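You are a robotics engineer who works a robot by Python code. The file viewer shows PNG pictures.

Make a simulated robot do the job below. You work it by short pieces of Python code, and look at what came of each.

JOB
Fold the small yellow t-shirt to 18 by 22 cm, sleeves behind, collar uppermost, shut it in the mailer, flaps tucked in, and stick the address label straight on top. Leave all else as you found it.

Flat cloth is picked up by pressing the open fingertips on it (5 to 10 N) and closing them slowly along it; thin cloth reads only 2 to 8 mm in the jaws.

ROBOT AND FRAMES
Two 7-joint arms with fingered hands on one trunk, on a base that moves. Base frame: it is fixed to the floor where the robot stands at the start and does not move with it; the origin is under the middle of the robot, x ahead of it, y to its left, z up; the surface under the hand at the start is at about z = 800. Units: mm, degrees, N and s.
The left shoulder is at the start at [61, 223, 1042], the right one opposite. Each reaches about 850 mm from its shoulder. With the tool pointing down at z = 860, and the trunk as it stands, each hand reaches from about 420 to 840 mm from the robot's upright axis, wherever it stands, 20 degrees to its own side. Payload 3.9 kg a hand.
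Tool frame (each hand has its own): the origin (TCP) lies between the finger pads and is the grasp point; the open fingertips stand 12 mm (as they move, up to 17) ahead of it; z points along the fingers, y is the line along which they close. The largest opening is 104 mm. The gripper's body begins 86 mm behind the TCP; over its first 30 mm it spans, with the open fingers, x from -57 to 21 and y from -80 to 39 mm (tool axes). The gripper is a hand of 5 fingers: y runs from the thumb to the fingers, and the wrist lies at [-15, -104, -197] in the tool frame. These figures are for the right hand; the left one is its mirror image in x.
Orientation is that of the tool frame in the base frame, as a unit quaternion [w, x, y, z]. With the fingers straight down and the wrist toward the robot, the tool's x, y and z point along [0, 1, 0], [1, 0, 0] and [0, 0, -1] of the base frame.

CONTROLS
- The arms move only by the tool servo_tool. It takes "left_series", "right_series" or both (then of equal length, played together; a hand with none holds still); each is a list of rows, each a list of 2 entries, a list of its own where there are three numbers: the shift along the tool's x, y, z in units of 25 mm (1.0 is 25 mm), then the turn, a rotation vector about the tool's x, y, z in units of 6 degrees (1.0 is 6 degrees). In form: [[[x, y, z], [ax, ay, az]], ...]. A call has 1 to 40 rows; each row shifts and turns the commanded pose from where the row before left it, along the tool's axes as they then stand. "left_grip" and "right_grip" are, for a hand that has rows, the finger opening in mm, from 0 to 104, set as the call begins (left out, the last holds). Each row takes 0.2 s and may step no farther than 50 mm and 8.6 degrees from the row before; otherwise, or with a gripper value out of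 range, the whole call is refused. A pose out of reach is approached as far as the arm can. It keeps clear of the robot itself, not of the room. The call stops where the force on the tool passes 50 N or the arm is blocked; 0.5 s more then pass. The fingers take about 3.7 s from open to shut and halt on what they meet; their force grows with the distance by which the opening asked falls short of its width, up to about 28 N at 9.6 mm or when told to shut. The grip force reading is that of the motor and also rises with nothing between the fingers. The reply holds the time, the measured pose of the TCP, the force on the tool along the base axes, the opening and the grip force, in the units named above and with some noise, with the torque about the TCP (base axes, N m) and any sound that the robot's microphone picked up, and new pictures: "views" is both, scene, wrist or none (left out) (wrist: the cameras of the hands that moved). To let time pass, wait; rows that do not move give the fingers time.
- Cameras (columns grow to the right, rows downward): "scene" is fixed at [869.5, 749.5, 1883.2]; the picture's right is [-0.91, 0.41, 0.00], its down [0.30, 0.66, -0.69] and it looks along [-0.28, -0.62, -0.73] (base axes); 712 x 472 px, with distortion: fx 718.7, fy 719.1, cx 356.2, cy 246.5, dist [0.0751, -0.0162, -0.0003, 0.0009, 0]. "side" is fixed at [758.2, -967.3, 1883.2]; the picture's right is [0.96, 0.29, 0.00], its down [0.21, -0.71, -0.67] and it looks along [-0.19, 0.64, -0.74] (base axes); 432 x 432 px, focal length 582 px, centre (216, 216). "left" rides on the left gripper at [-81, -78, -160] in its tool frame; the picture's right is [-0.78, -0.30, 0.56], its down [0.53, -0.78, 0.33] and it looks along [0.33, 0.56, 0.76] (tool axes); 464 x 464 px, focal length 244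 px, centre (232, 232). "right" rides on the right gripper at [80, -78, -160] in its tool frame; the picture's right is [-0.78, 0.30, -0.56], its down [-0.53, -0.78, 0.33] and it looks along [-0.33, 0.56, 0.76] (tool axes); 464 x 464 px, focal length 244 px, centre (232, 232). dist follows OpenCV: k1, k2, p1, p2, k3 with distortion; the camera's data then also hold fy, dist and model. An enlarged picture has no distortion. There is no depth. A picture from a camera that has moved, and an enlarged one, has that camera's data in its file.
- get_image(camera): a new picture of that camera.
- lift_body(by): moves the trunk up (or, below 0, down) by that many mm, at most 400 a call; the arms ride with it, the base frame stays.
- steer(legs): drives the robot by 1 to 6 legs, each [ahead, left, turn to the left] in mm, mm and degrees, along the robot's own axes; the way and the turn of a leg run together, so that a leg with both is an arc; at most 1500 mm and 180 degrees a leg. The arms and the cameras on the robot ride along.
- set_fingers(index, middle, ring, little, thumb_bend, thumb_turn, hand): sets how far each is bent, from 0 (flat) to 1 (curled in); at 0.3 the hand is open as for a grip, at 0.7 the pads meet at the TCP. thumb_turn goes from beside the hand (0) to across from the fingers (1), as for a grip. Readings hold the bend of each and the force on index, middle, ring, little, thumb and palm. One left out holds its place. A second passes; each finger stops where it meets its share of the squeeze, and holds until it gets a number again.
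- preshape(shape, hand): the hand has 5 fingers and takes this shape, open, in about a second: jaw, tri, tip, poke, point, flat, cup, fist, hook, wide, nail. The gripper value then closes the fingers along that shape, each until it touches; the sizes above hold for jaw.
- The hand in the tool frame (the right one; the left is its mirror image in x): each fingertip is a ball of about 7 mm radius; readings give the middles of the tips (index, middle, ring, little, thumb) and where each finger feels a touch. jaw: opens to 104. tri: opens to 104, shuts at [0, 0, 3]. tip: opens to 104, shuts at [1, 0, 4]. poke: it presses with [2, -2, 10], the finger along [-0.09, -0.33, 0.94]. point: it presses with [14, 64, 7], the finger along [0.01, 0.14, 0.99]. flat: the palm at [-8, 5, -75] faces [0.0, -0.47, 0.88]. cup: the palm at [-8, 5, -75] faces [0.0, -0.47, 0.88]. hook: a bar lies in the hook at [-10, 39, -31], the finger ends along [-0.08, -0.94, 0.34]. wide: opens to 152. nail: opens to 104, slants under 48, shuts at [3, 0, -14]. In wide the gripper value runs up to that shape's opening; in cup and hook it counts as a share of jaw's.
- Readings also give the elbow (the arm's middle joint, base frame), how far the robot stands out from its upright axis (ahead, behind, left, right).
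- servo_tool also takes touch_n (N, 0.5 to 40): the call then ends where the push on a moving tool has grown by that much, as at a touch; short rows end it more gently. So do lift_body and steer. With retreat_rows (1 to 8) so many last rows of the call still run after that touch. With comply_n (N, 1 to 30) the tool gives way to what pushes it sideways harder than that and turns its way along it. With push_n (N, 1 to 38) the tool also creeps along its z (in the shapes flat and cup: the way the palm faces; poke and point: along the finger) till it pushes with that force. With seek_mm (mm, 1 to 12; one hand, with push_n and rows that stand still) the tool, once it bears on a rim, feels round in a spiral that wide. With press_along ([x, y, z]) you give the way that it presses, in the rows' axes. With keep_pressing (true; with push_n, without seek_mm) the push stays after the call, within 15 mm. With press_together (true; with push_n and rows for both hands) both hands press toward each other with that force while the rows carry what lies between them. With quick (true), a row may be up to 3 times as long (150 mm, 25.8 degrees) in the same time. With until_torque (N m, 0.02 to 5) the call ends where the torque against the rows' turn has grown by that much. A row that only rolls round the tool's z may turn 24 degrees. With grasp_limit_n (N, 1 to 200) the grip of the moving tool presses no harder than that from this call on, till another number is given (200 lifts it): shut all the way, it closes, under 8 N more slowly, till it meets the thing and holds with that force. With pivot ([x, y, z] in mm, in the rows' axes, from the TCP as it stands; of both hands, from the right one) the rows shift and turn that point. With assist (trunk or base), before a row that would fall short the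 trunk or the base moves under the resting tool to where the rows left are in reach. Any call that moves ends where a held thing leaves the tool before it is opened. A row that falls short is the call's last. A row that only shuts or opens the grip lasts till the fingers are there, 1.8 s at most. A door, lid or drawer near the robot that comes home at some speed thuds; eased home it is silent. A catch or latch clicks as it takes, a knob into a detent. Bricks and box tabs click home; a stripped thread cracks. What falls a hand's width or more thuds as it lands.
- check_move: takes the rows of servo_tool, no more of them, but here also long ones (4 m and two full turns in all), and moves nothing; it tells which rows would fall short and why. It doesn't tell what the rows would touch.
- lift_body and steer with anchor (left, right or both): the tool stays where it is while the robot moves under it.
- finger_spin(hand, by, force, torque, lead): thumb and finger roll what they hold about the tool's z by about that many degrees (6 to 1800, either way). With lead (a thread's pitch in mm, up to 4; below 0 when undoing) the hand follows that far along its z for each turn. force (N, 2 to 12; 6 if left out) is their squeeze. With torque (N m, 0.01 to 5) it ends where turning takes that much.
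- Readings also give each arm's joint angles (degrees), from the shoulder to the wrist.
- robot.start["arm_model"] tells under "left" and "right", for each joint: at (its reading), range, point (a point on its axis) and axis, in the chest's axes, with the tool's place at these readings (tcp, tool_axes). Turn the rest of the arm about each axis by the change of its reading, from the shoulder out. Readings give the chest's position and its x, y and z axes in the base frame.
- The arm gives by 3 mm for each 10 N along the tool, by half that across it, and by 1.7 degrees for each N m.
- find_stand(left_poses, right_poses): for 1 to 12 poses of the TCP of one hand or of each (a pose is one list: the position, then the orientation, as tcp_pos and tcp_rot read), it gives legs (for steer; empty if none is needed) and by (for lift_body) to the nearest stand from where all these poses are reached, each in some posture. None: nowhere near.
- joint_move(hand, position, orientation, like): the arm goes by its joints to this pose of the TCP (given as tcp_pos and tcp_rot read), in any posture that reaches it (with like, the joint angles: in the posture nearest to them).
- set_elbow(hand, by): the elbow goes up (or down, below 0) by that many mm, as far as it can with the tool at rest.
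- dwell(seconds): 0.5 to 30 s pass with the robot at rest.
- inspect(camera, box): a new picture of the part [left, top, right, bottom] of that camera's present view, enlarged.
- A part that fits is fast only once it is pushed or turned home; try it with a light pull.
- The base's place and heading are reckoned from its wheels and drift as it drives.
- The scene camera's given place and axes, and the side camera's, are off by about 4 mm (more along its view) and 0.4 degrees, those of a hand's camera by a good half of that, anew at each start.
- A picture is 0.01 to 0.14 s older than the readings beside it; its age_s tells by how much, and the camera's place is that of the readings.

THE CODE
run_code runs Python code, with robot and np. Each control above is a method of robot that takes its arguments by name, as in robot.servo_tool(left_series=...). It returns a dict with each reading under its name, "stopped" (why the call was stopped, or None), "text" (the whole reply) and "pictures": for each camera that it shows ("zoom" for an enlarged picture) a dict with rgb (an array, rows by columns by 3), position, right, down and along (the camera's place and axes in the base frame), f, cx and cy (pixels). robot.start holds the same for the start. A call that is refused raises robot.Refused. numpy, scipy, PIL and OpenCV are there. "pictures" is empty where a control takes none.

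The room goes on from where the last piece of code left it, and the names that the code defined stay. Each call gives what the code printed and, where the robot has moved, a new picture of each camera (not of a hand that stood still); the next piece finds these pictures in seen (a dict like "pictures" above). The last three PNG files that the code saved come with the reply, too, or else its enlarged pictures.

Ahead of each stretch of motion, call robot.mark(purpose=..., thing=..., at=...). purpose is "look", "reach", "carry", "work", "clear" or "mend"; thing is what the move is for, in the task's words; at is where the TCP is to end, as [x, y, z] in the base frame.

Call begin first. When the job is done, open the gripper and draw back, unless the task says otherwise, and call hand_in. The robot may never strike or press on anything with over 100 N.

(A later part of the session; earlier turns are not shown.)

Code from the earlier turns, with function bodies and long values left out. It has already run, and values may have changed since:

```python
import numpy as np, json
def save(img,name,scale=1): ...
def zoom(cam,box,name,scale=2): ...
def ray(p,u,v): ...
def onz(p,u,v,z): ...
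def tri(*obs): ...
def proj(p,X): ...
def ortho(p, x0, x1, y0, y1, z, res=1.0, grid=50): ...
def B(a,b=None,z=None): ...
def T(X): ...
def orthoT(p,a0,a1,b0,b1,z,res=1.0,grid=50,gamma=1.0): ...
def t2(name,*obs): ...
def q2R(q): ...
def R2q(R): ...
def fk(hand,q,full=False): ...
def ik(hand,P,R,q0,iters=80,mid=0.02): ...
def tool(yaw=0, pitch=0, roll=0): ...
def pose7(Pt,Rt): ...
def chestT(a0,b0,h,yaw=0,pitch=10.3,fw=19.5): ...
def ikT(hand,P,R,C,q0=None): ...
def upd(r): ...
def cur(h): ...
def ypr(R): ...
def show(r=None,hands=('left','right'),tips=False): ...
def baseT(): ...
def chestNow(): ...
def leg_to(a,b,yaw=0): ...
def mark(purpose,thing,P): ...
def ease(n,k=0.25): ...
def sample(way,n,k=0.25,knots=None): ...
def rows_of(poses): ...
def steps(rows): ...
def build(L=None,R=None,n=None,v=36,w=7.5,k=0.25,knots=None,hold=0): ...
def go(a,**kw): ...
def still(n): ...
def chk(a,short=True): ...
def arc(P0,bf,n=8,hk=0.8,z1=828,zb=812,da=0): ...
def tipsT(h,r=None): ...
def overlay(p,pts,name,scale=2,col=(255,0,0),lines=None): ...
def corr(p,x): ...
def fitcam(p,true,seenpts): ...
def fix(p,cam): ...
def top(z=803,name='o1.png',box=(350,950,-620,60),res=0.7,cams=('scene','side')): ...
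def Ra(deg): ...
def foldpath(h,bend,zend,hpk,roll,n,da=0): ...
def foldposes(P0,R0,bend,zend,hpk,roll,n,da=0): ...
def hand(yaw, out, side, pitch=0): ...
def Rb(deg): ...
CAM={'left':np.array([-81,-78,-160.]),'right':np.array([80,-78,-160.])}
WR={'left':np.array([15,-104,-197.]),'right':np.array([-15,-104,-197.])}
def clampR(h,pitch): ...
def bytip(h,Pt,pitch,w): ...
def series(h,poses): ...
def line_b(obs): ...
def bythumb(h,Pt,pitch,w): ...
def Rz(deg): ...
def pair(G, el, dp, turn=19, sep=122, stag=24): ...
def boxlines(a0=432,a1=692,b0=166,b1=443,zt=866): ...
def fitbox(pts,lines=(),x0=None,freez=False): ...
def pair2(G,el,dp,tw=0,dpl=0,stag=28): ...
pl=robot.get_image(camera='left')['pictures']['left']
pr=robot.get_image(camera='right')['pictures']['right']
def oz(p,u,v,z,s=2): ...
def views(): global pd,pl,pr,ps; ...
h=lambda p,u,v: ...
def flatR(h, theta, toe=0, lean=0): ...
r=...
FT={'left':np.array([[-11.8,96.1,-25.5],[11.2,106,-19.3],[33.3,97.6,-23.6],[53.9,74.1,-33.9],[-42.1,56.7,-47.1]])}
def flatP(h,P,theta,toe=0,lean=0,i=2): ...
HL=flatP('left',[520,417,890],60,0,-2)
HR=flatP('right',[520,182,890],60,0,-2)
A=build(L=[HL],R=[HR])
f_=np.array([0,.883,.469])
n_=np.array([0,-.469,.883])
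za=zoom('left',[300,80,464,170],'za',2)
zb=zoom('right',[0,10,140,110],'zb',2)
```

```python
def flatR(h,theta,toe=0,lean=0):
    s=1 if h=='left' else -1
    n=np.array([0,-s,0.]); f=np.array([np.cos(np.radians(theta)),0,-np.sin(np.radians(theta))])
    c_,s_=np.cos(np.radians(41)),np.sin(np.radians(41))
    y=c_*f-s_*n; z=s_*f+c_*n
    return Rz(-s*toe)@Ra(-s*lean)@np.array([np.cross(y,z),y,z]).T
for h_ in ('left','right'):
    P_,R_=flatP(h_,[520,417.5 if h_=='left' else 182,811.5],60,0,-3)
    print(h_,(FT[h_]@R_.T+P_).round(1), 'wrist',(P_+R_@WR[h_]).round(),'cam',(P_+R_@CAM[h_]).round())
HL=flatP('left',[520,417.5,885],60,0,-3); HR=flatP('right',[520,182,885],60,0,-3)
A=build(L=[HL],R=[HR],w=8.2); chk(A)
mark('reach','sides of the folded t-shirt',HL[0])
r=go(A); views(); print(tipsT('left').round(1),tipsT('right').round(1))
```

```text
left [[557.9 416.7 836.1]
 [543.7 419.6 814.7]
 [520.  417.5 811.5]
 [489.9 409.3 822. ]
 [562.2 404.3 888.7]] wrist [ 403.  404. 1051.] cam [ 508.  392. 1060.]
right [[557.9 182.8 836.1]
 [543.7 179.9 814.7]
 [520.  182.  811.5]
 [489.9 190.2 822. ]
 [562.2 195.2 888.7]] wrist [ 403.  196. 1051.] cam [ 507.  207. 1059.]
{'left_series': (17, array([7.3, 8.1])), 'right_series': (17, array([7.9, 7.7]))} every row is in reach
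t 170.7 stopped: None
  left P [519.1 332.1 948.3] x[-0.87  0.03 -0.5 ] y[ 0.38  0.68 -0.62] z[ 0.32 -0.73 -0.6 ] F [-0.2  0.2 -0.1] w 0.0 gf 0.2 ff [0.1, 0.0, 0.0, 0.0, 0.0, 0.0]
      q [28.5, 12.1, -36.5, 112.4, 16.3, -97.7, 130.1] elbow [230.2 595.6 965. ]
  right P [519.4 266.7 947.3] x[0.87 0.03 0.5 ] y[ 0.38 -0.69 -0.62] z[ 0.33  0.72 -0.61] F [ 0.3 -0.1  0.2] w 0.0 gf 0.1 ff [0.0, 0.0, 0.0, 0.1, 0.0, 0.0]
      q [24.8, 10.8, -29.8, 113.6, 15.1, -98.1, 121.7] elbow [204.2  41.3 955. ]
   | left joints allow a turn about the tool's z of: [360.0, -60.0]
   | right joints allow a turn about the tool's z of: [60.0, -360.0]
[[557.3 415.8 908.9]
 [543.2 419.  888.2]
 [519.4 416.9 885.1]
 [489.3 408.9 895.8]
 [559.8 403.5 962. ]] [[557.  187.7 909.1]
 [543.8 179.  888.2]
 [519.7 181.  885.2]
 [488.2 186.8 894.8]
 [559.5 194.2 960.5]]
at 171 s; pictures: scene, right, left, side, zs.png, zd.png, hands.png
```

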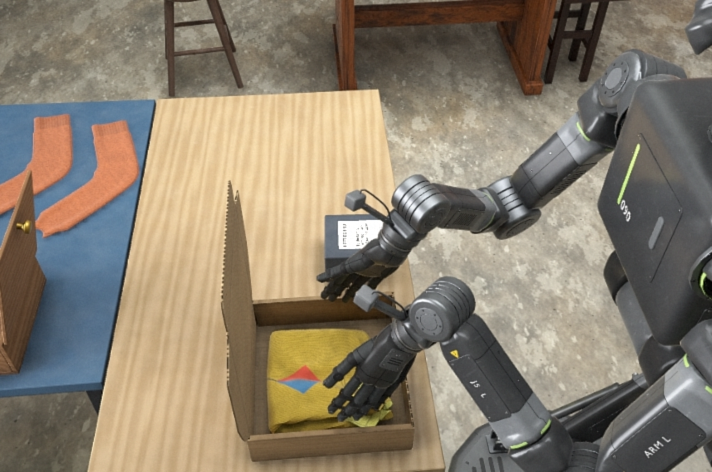

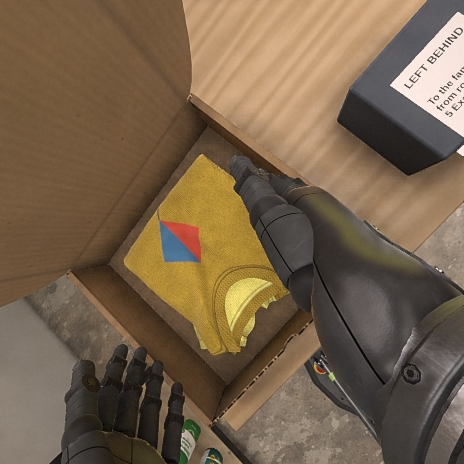

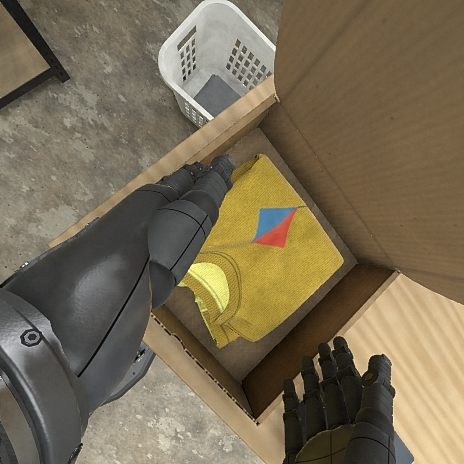

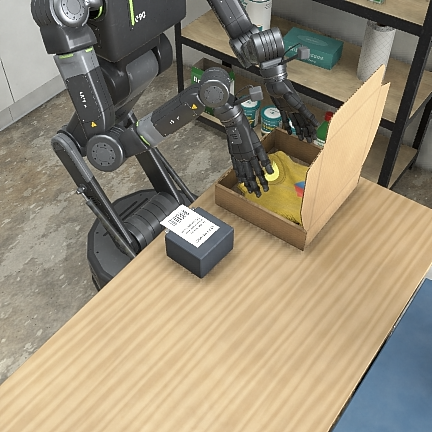

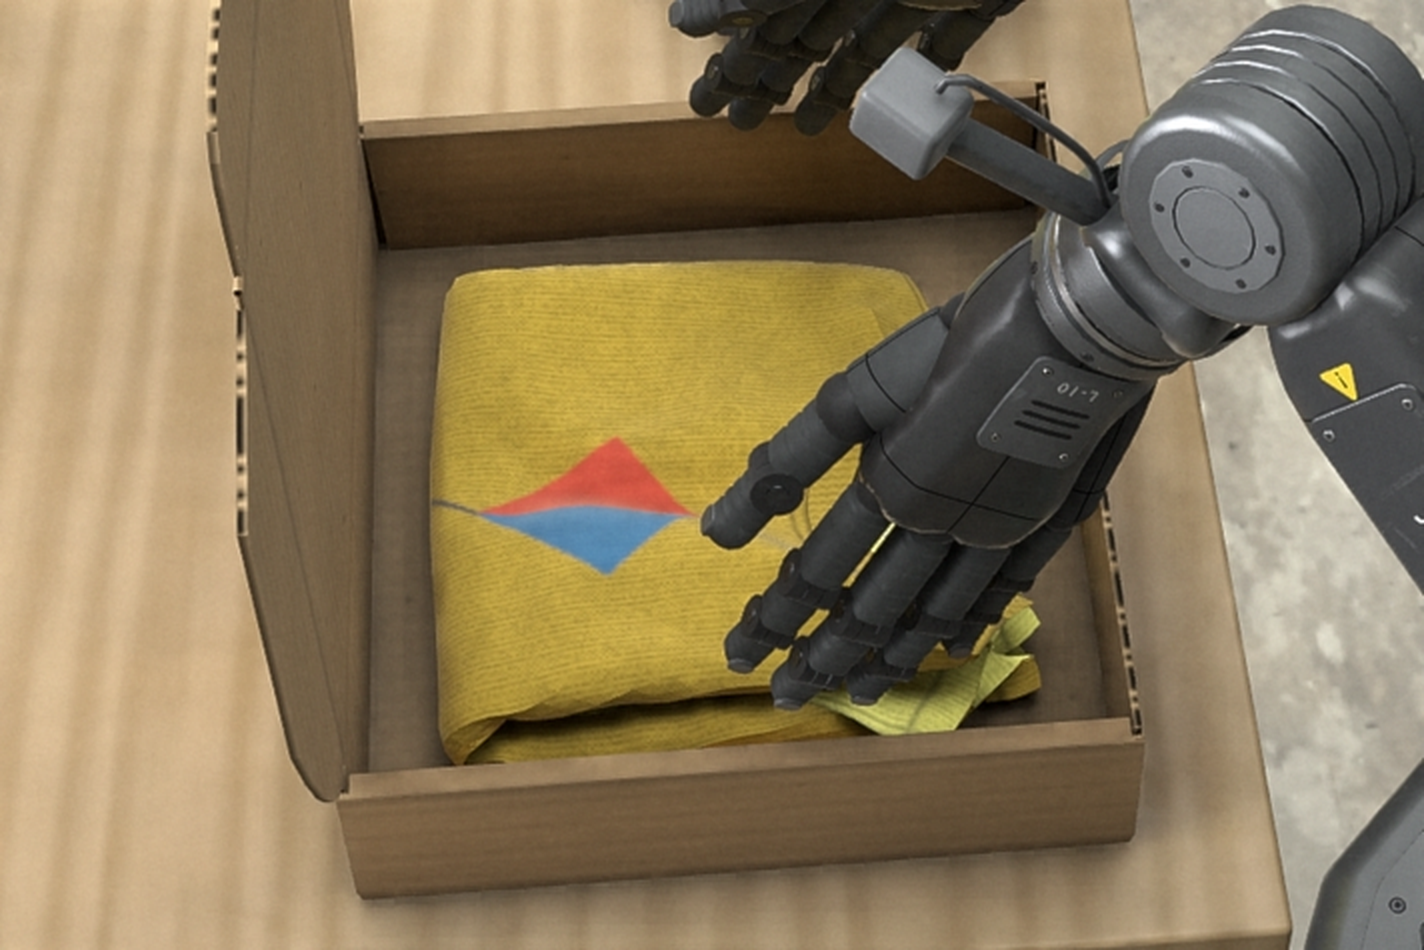

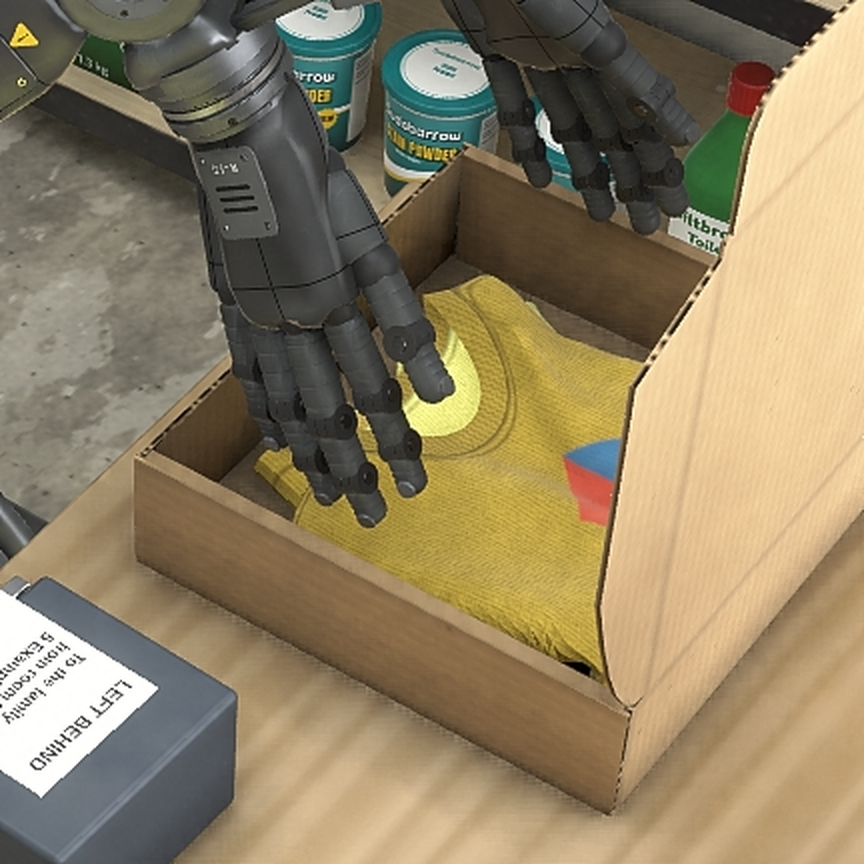

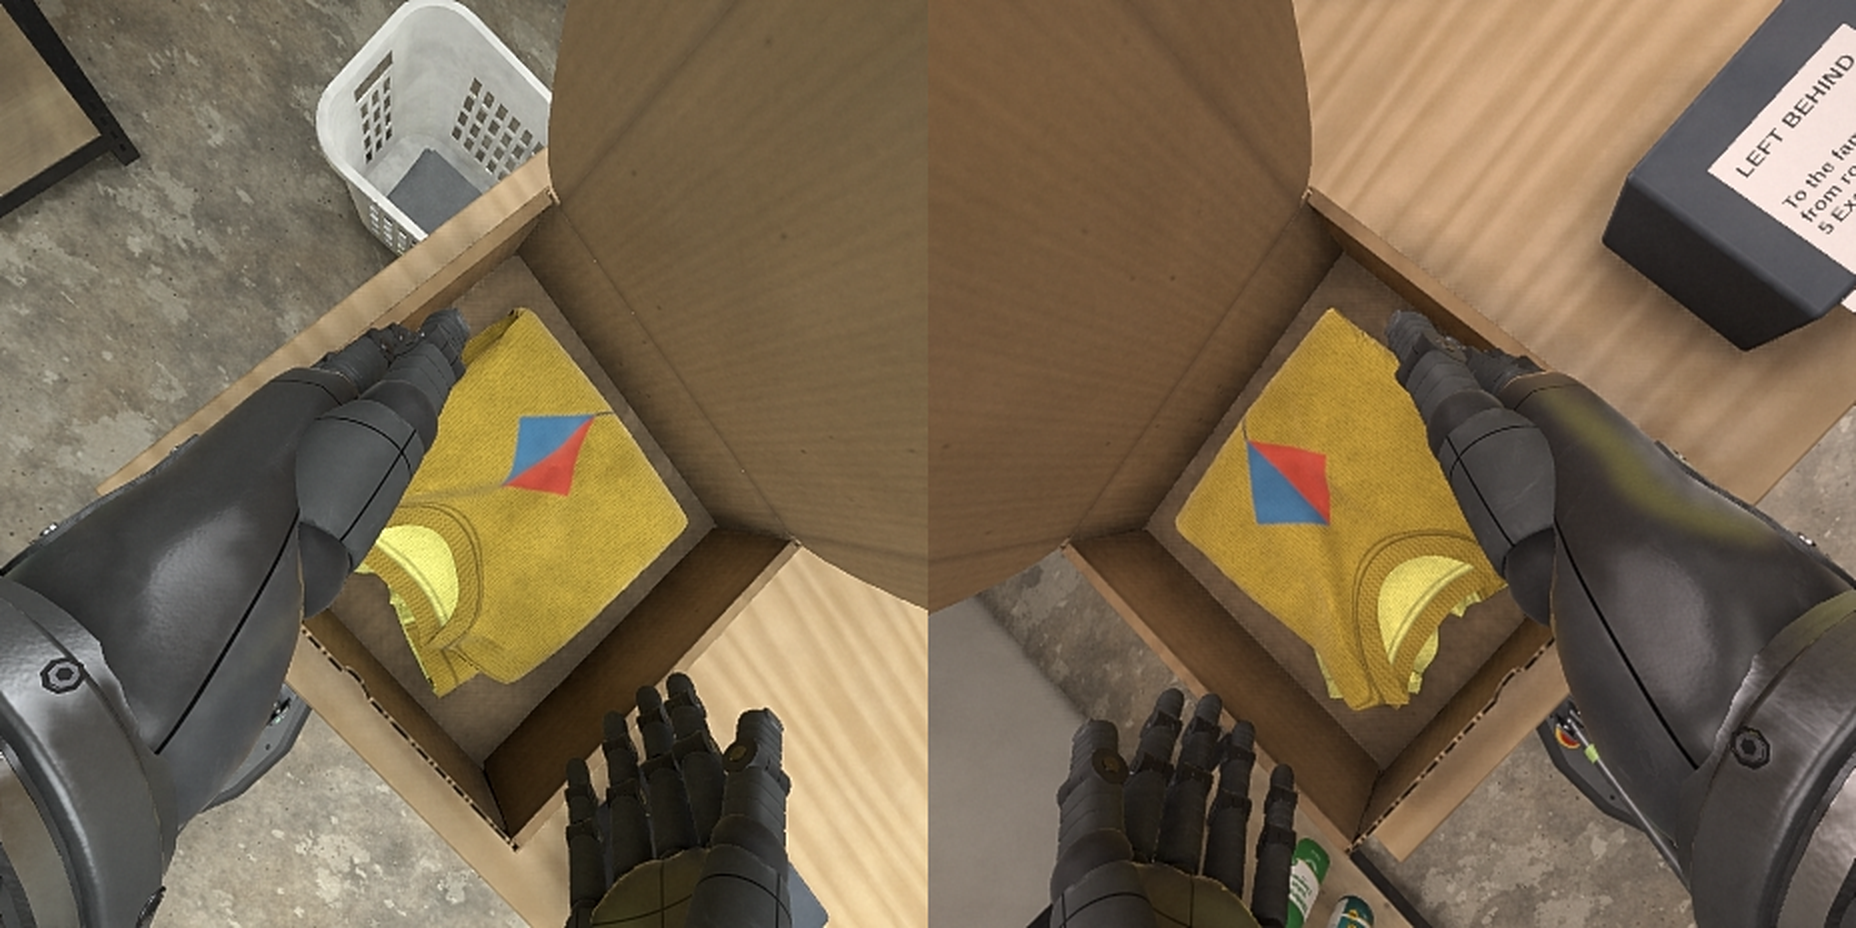

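```python
PL1,PR1=pl,pr
R_=lambda u,v:(pr,(u-928)/2,v/2); L_=lambda u,v:(pl,u/2,v/2)
t2('floor BL',L_(518,255),R_(1146,527)); t2('floor BR',L_(714,527),R_(1341,253))
t2('rim BL in',L_(556,203),R_(1070,540)); t2('rim BR in',L_(790,540),R_(1307,201))
t2('crease L',L_(523,308),R_(1176,520)); t2('crease R',L_(688,520),R_(1332,308))
t2('kite far',L_(595,415),R_(1248,441)); t2('kite near',L_(503,485),R_(1329,524))
for nm,o in (('floor FR',L_(484,768)),('floor FL',R_(1378,772))): print(nm,T(onz(*o,803)).round(1))
for nm,o in (('rim FR out',L_(516,849)),('rim FL out',R_(1354,851))): print(nm,T(onz(*o,866)).round(1))
a_=orthoT(pl,410,710,150,450,815,0.35,gamma=1.2); b_=orthoT(pr,410,710,150,450,815,0.35,gamma=1.2)
save(np.hstack([a_,b_]),'o.png')
```

```text
floor BL T [683.6 422.8 812.8] err [1.4, 1.4]
floor BR T [681.9 172.7 815.7] err [1.5, 1.5]
rim BL in T [687.  426.1 874.9] err [1.2, 1.2]
rim BR in T [685.6 168.4 875.2] err [0.2, 0.2]
crease L T [659.  393.  825.2] err [0.4, 0.4]
crease R T [656.1 205.3 835. ] err [0.7, 0.7]
kite far T [647.  308.5 836.8] err [0.9, 0.9]
kite near T [569.1 314.3 832.6] err [0.9, 0.9]
floor FR [434.7 162.4 803. ]
floor FL [435.  434.2 803. ]
rim FR out [430.3 154.7 866. ]
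rim FL out [429.1 436.9 866. ]
at 171 s; pictures: o.png
```

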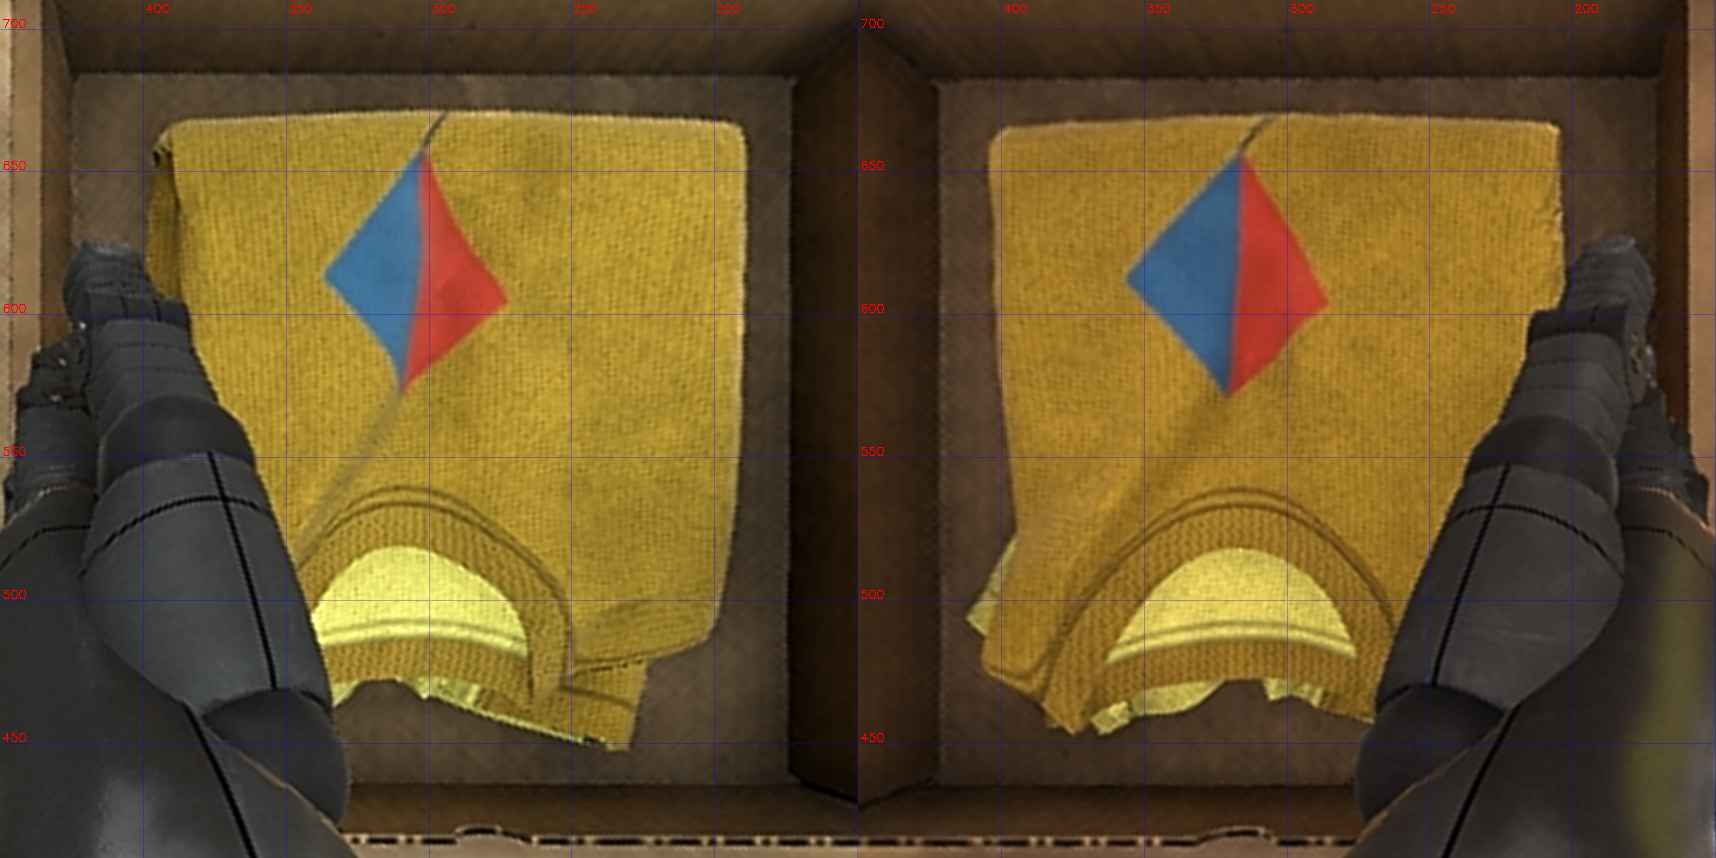

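```python
def patL(a,b,z,th=60): return flatP('left',[a,b,z],th,6,-3)
def patR(a,b,z,th=60): return flatP('right',[a,b,z],th,4,-3)
A=build(L=[patL(517,416.5,876),patL(515,416.5,812)],R=[patR(524,183,876),patR(530,184,812)],n=8,knots=[0,1,5],k=0.1)
mark('reach','sides of the folded t-shirt',patL(515,416.5,812)[0])
r=go(A,touch_n=4); views(); print(tipsT('left').round(1),tipsT('right').round(1))
```

```text
t 174.3 stopped: None
  left P [506.  331.9 874. ] x[-0.86  0.12 -0.5 ] y[ 0.45  0.65 -0.62] z[ 0.25 -0.75 -0.61] F [-0.2  0.2 -0.1] w 0.0 gf 0.0 ff [0.0, 0.3, 0.0, 0.1, 0.0, 0.0]
      q [21.5, 15.8, -38.9, 107.8, 16.0, -83.8, 124.9] elbow [192.9 616.1 950. ]
  right P [523.7 268.9 874.8] x[0.86 0.09 0.5 ] y[ 0.42 -0.66 -0.62] z[ 0.28  0.74 -0.61] F [ 0.1 -0.4  0.1] w 0.0 gf 0.0 ff [0.0, 0.0, 0.0, 0.1, 0.0, 0.1]
      q [20.3, 13.6, -32.1, 105.3, 16.3, -83.8, 117.7] elbow [178.9  25.9 946. ]
   | left joints allow a turn about the tool's z of: [360.0, -80.0]
   | right joints allow a turn about the tool's z of: [90.0, -360.0]
[[552.7 411.6 835.4]
 [539.8 416.9 815.9]
 [515.3 416.7 811.4]
 [483.4 411.3 821.6]
 [553.5 398.8 888.4]] [[566.7 192.8 836.5]
 [554.1 183.2 815.5]
 [529.9 183.5 812.5]
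 [498.1 187.1 822.2]
 [568.8 199.4 887.9]]
at 174 s; pictures: scene, right, left, side, zs.png, zd.png, hands.png
```

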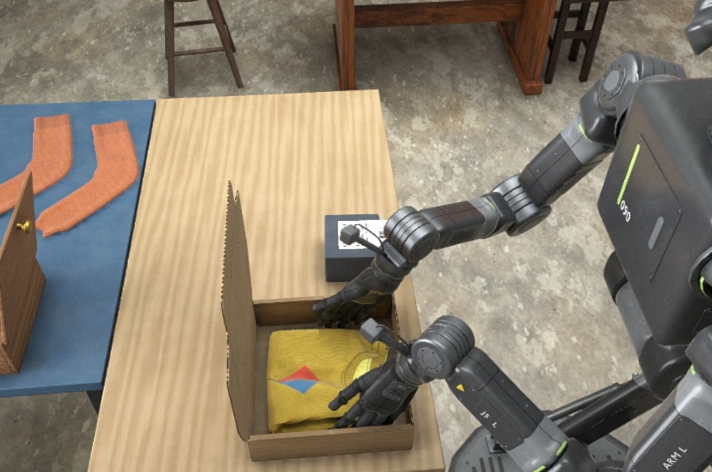

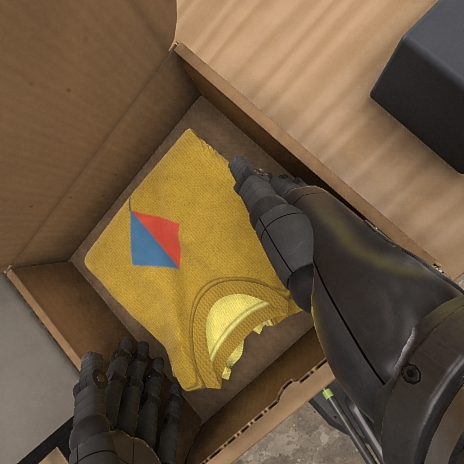

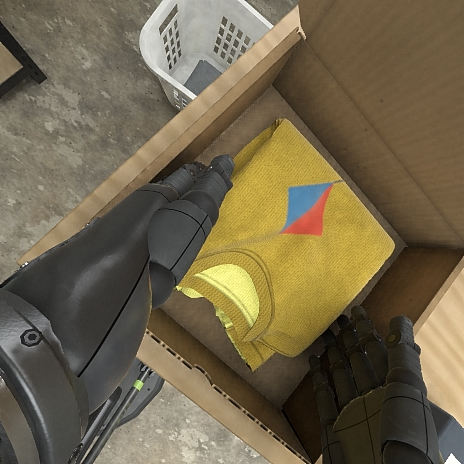

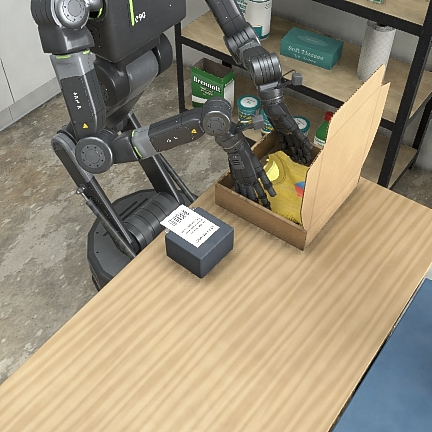

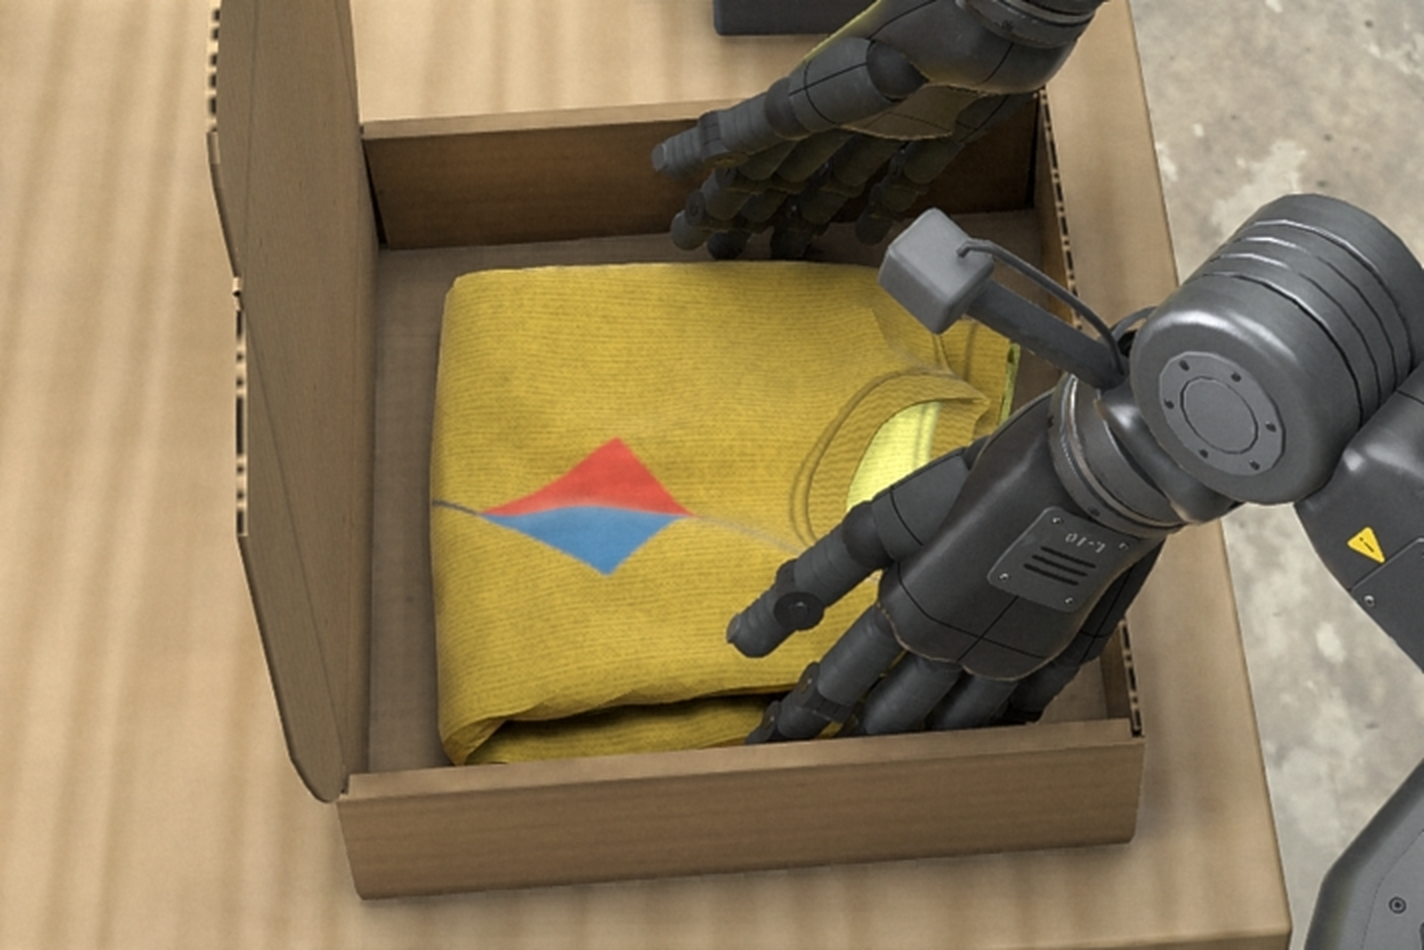

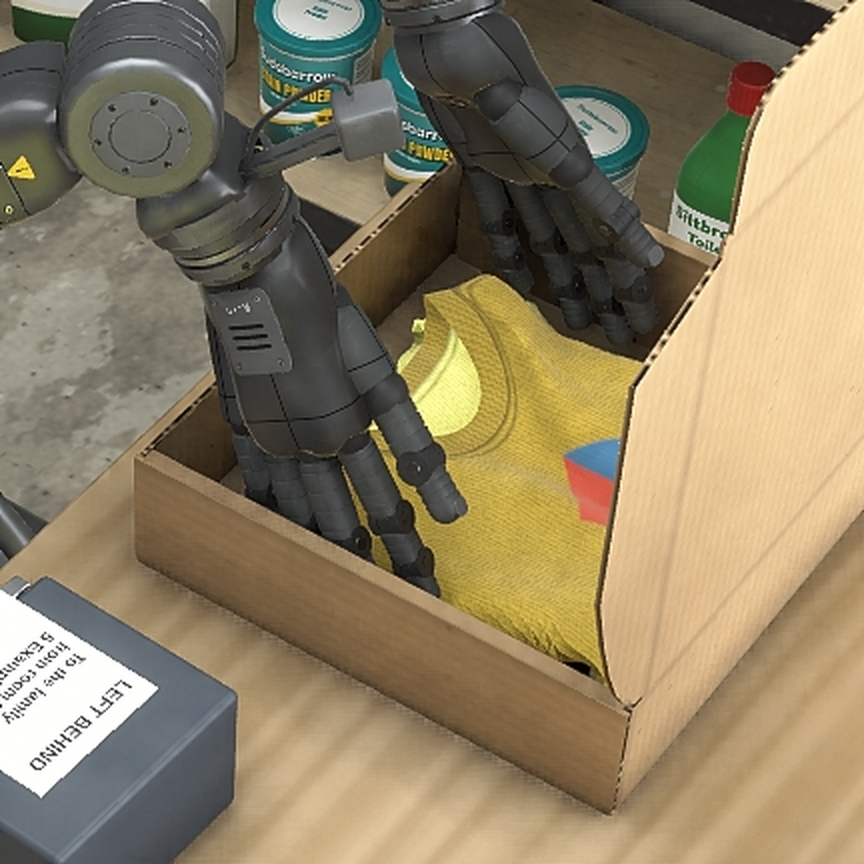

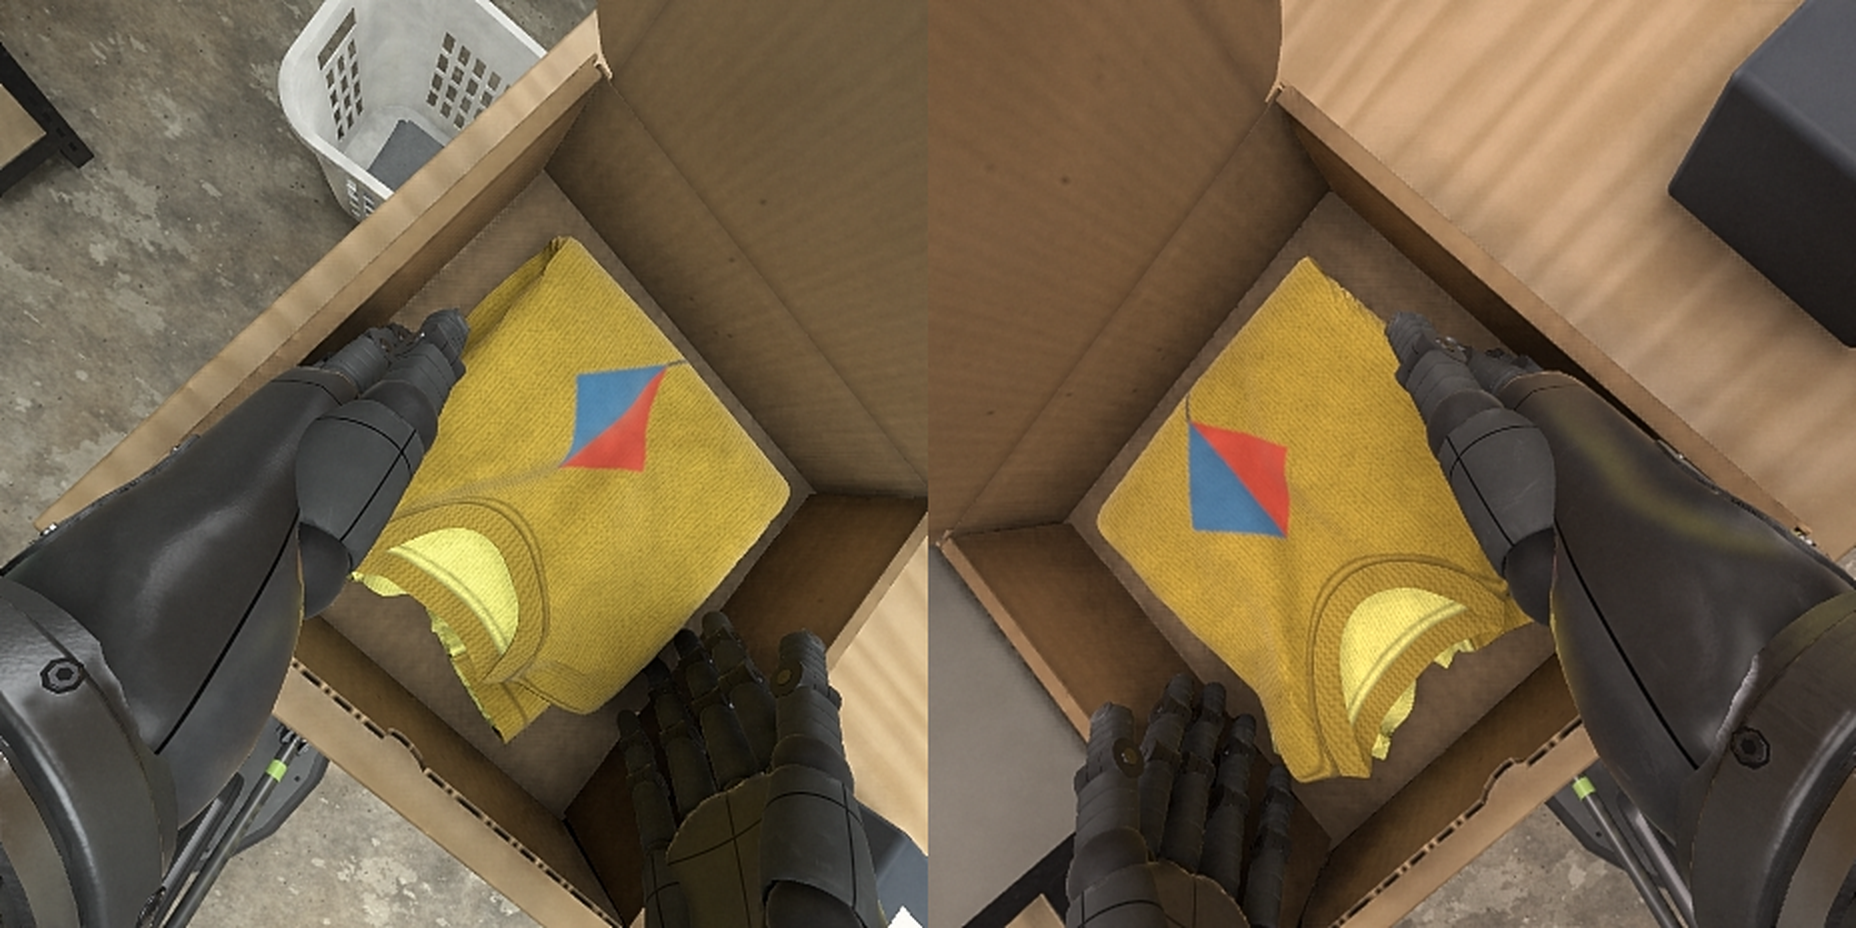

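```python
A=build(L=[patL(515,388,812)],R=[patR(530,199,812)],n=6)
mark('work','sides of the folded t-shirt',patL(515,388,812)[0])
r=go(A); views(); print(tipsT('left').round(1),tipsT('right').round(1))
```

```text
t 175.8 stopped: None
  left P [506.4 303.7 874.6] x[-0.86  0.12 -0.5 ] y[ 0.45  0.65 -0.62] z[ 0.25 -0.75 -0.61] F [-0.1  0.7  0. ] w 0.0 gf 0.1 ff [0.0, 0.0, 0.0, 0.0, 0.1, 0.1]
      q [22.6, 11.8, -41.0, 105.4, 13.0, -84.6, 126.2] elbow [200.2 593.2 949. ]
  right P [523.8 283.6 874.6] x[0.86 0.08 0.5 ] y[ 0.42 -0.66 -0.62] z[ 0.28  0.74 -0.61] F [-0.2 -0.4  0.1] w 0.0 gf 0.0 ff [0.0, 0.1, 0.1, 0.0, 0.1, 0.1]
      q [21.2, 12.3, -34.0, 104.4, 15.1, -83.9, 119.3] elbow [184.4  34.1 947. ]
   | left joints allow a turn about the tool's z of: [360.0, -80.0]
   | right joints allow a turn about the tool's z of: [90.0, -360.0]
[[552.9 383.6 836.1]
 [540.4 389.4 815.5]
 [515.4 388.6 812.1]
 [483.7 385.3 822.5]
 [553.8 370.7 889.1]] [[566.8 207.4 836.3]
 [554.3 197.8 815.3]
 [530.1 198.1 812.3]
 [498.3 201.8 821.9]
 [568.9 213.9 887.7]]
at 176 s; pictures: scene, right, left, side, zs.png, zd.png, hands.png
```

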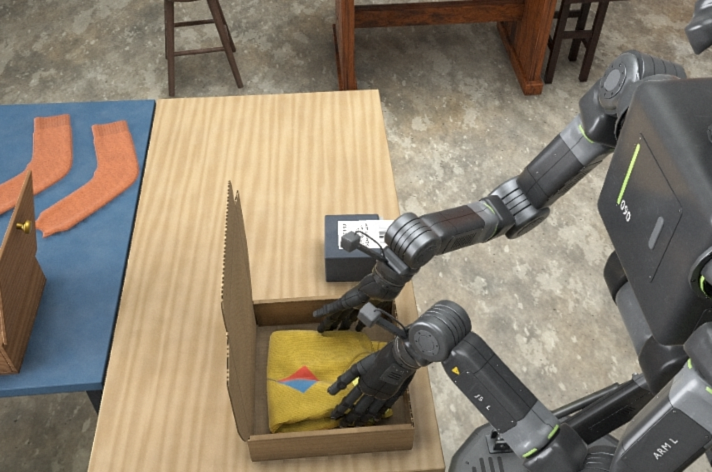

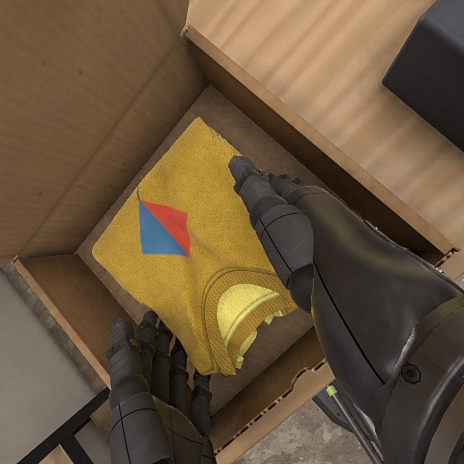

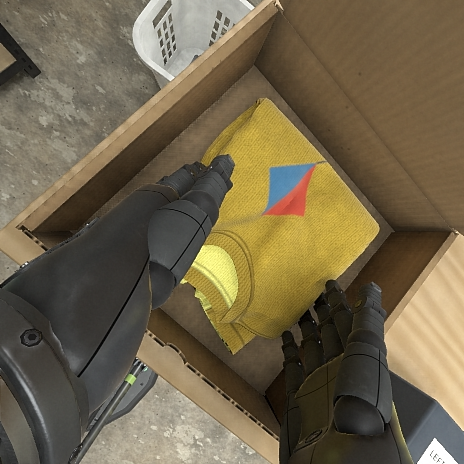

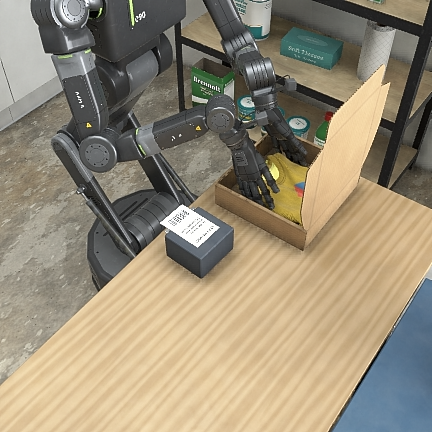

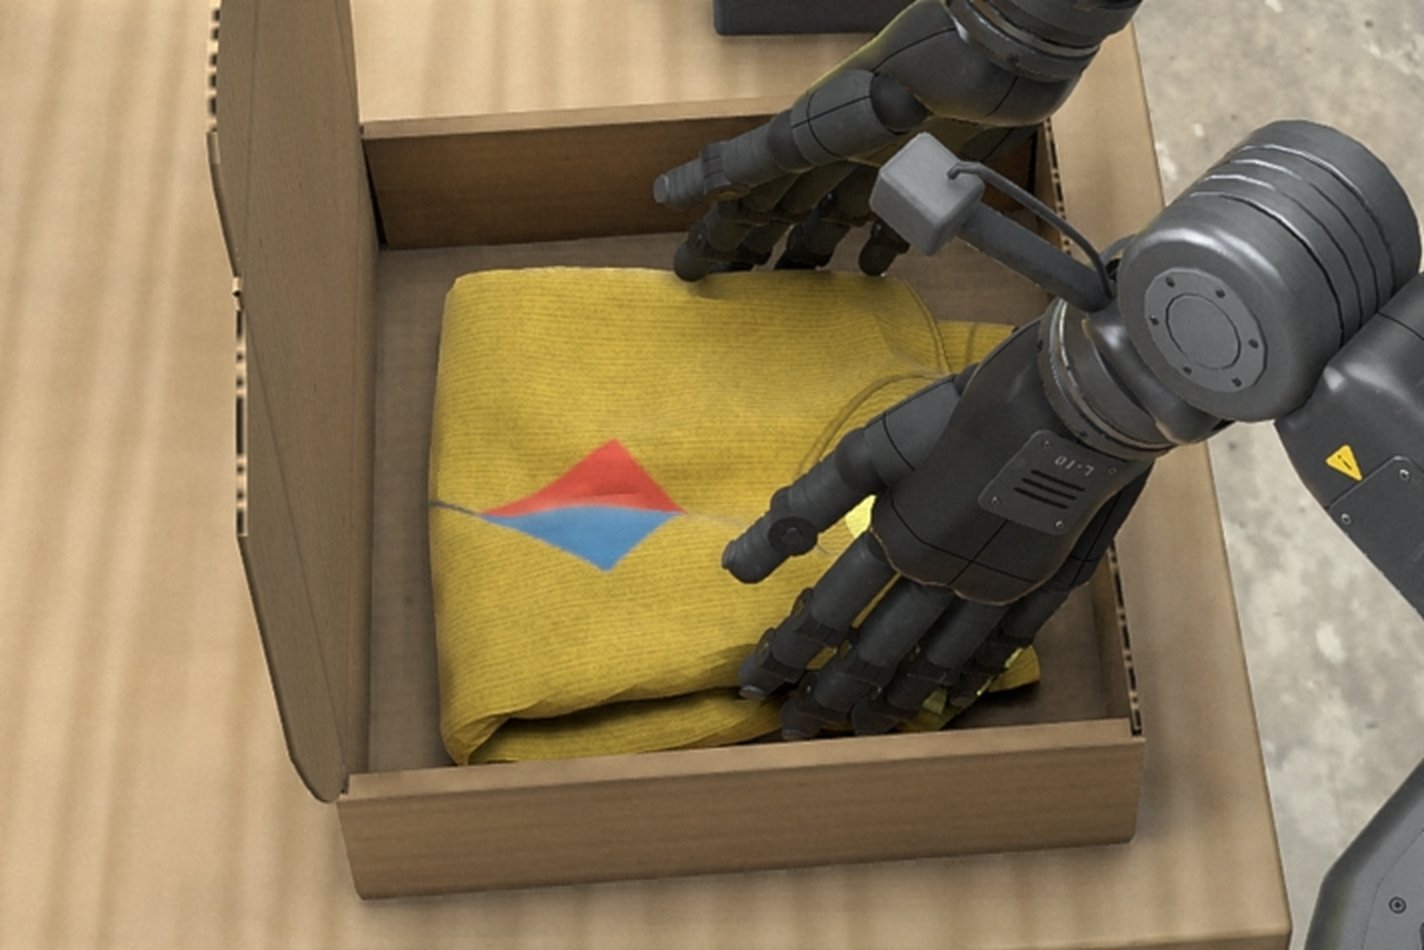

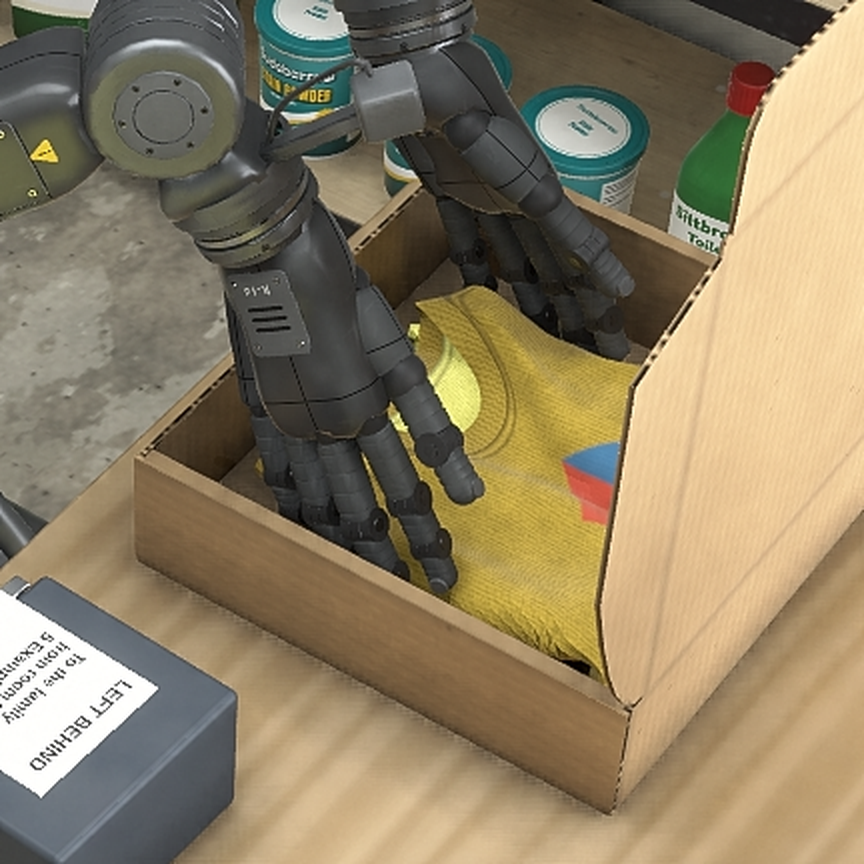

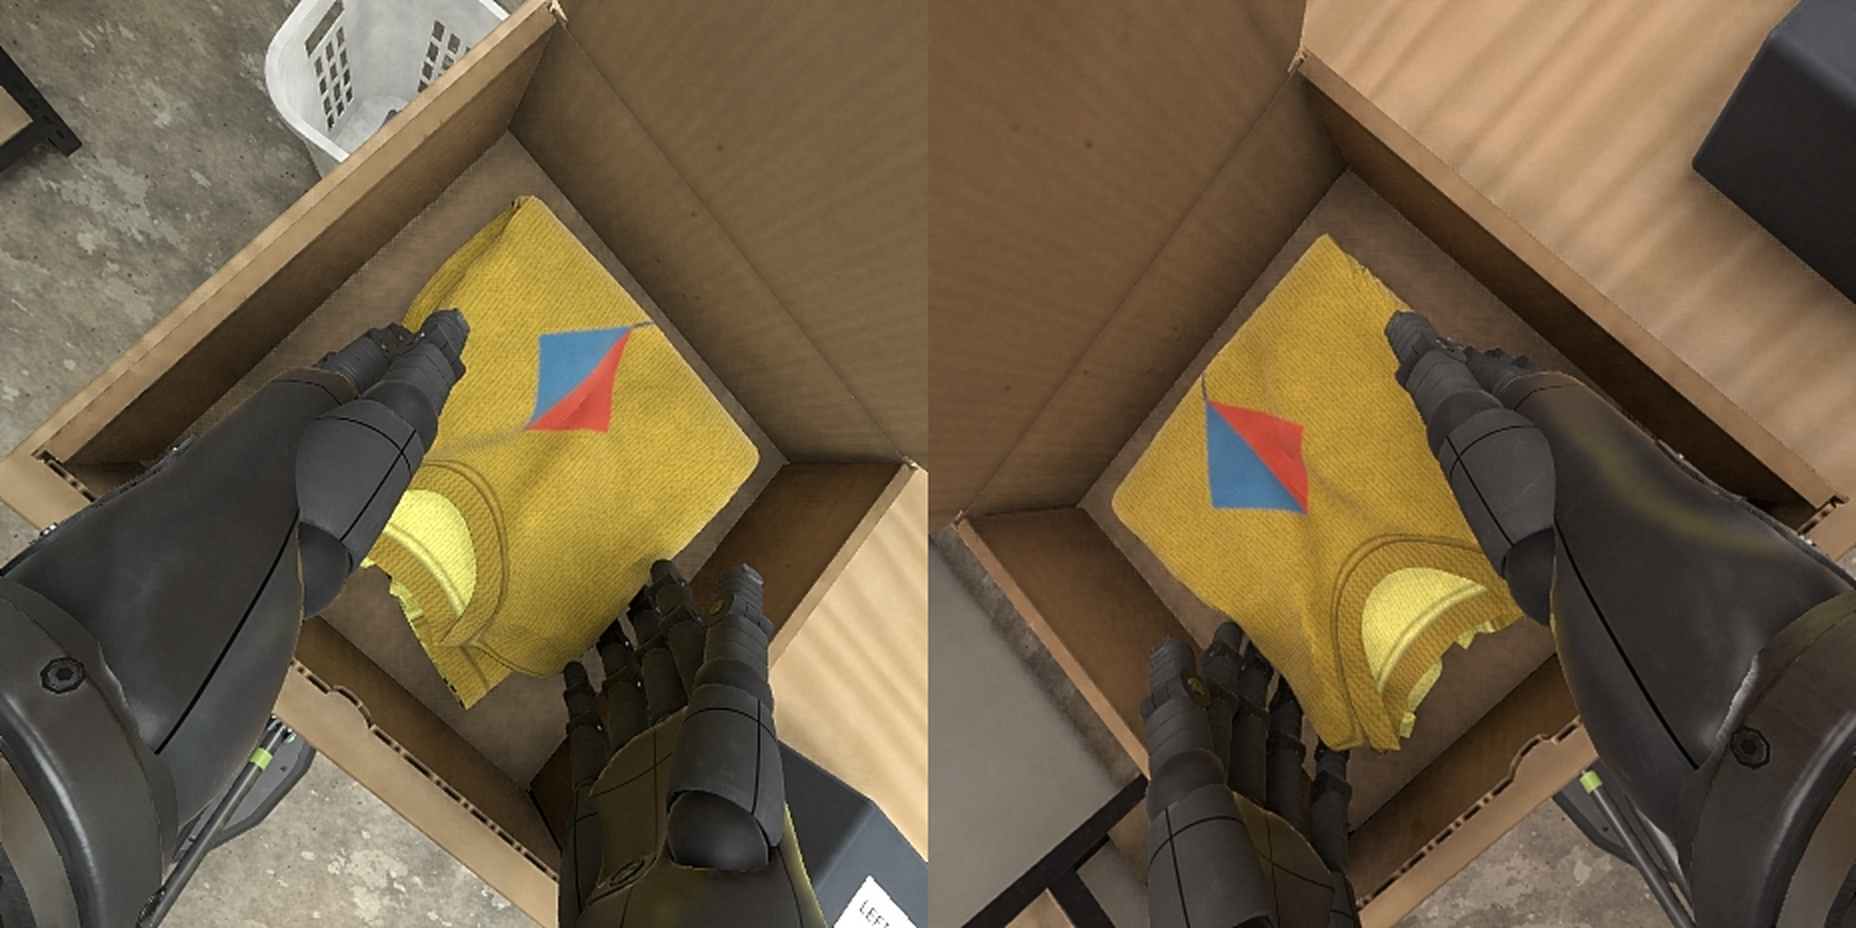

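```python
A=build(L=[patL(520,407,812.5),patL(560,414,813,57),patL(626,413,812,52)],R=[patR(535,187,812.5),patR(570,184,813,57),patR(626,185,812,52)],n=9,knots=[0,1,2.2,4])
chk(A)
mark('work','sides of the folded t-shirt',patL(626,413,812,52)[0])
r=go(A); views(); print(tipsT('left').round(1),tipsT('right').round(1))
```

```text
{'left_series': (9, array([20.2,  1.6])), 'right_series': (9, array([17.1,  1.6]))} every row is in reach
t 178.1 stopped: None
  left P [608.1 329.  873.8] x[-0.78  0.12 -0.62] y[ 0.54  0.63 -0.56] z[ 0.32 -0.77 -0.56] F [-0.3  0.4 -0.2] w 0.0 gf 0.1 ff [0.1, 0.0, 0.1, 0.0, 0.1, 0.1]
      q [30.5, 12.0, -37.6, 88.7, 16.2, -68.5, 118.0] elbow [239.  594.6 970. ]
  right P [610.6 270.6 873.7] x[0.78 0.09 0.61] y[ 0.51 -0.65 -0.56] z[ 0.35  0.76 -0.56] F [ 0.3 -0.8  0.1] w 0.0 gf 0.1 ff [0.0, 0.0, 0.1, 0.0, 0.0, 0.0]
      q [30.1, 13.6, -35.7, 88.9, 18.3, -68.2, 115.8] elbow [227.7  26.5 970. ]
   | left joints allow a turn about the tool's z of: [190.0, -120.0]
   | right joints allow a turn about the tool's z of: [130.0, -180.0]
[[660.9 407.6 841. ]
 [651.4 413.4 818.9]
 [627.2 412.8 812.1]
 [595.1 408.8 818.4]
 [654.3 395.5 893.8]] [[659.6 195.5 840.9]
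 [650.2 186.  818.3]
 [626.7 185.9 812.1]
 [593.8 188.9 817.3]
 [654.7 201.5 892.1]]
at 178 s; pictures: scene, right, left, side, zs.png, zd.png, hands.png
```

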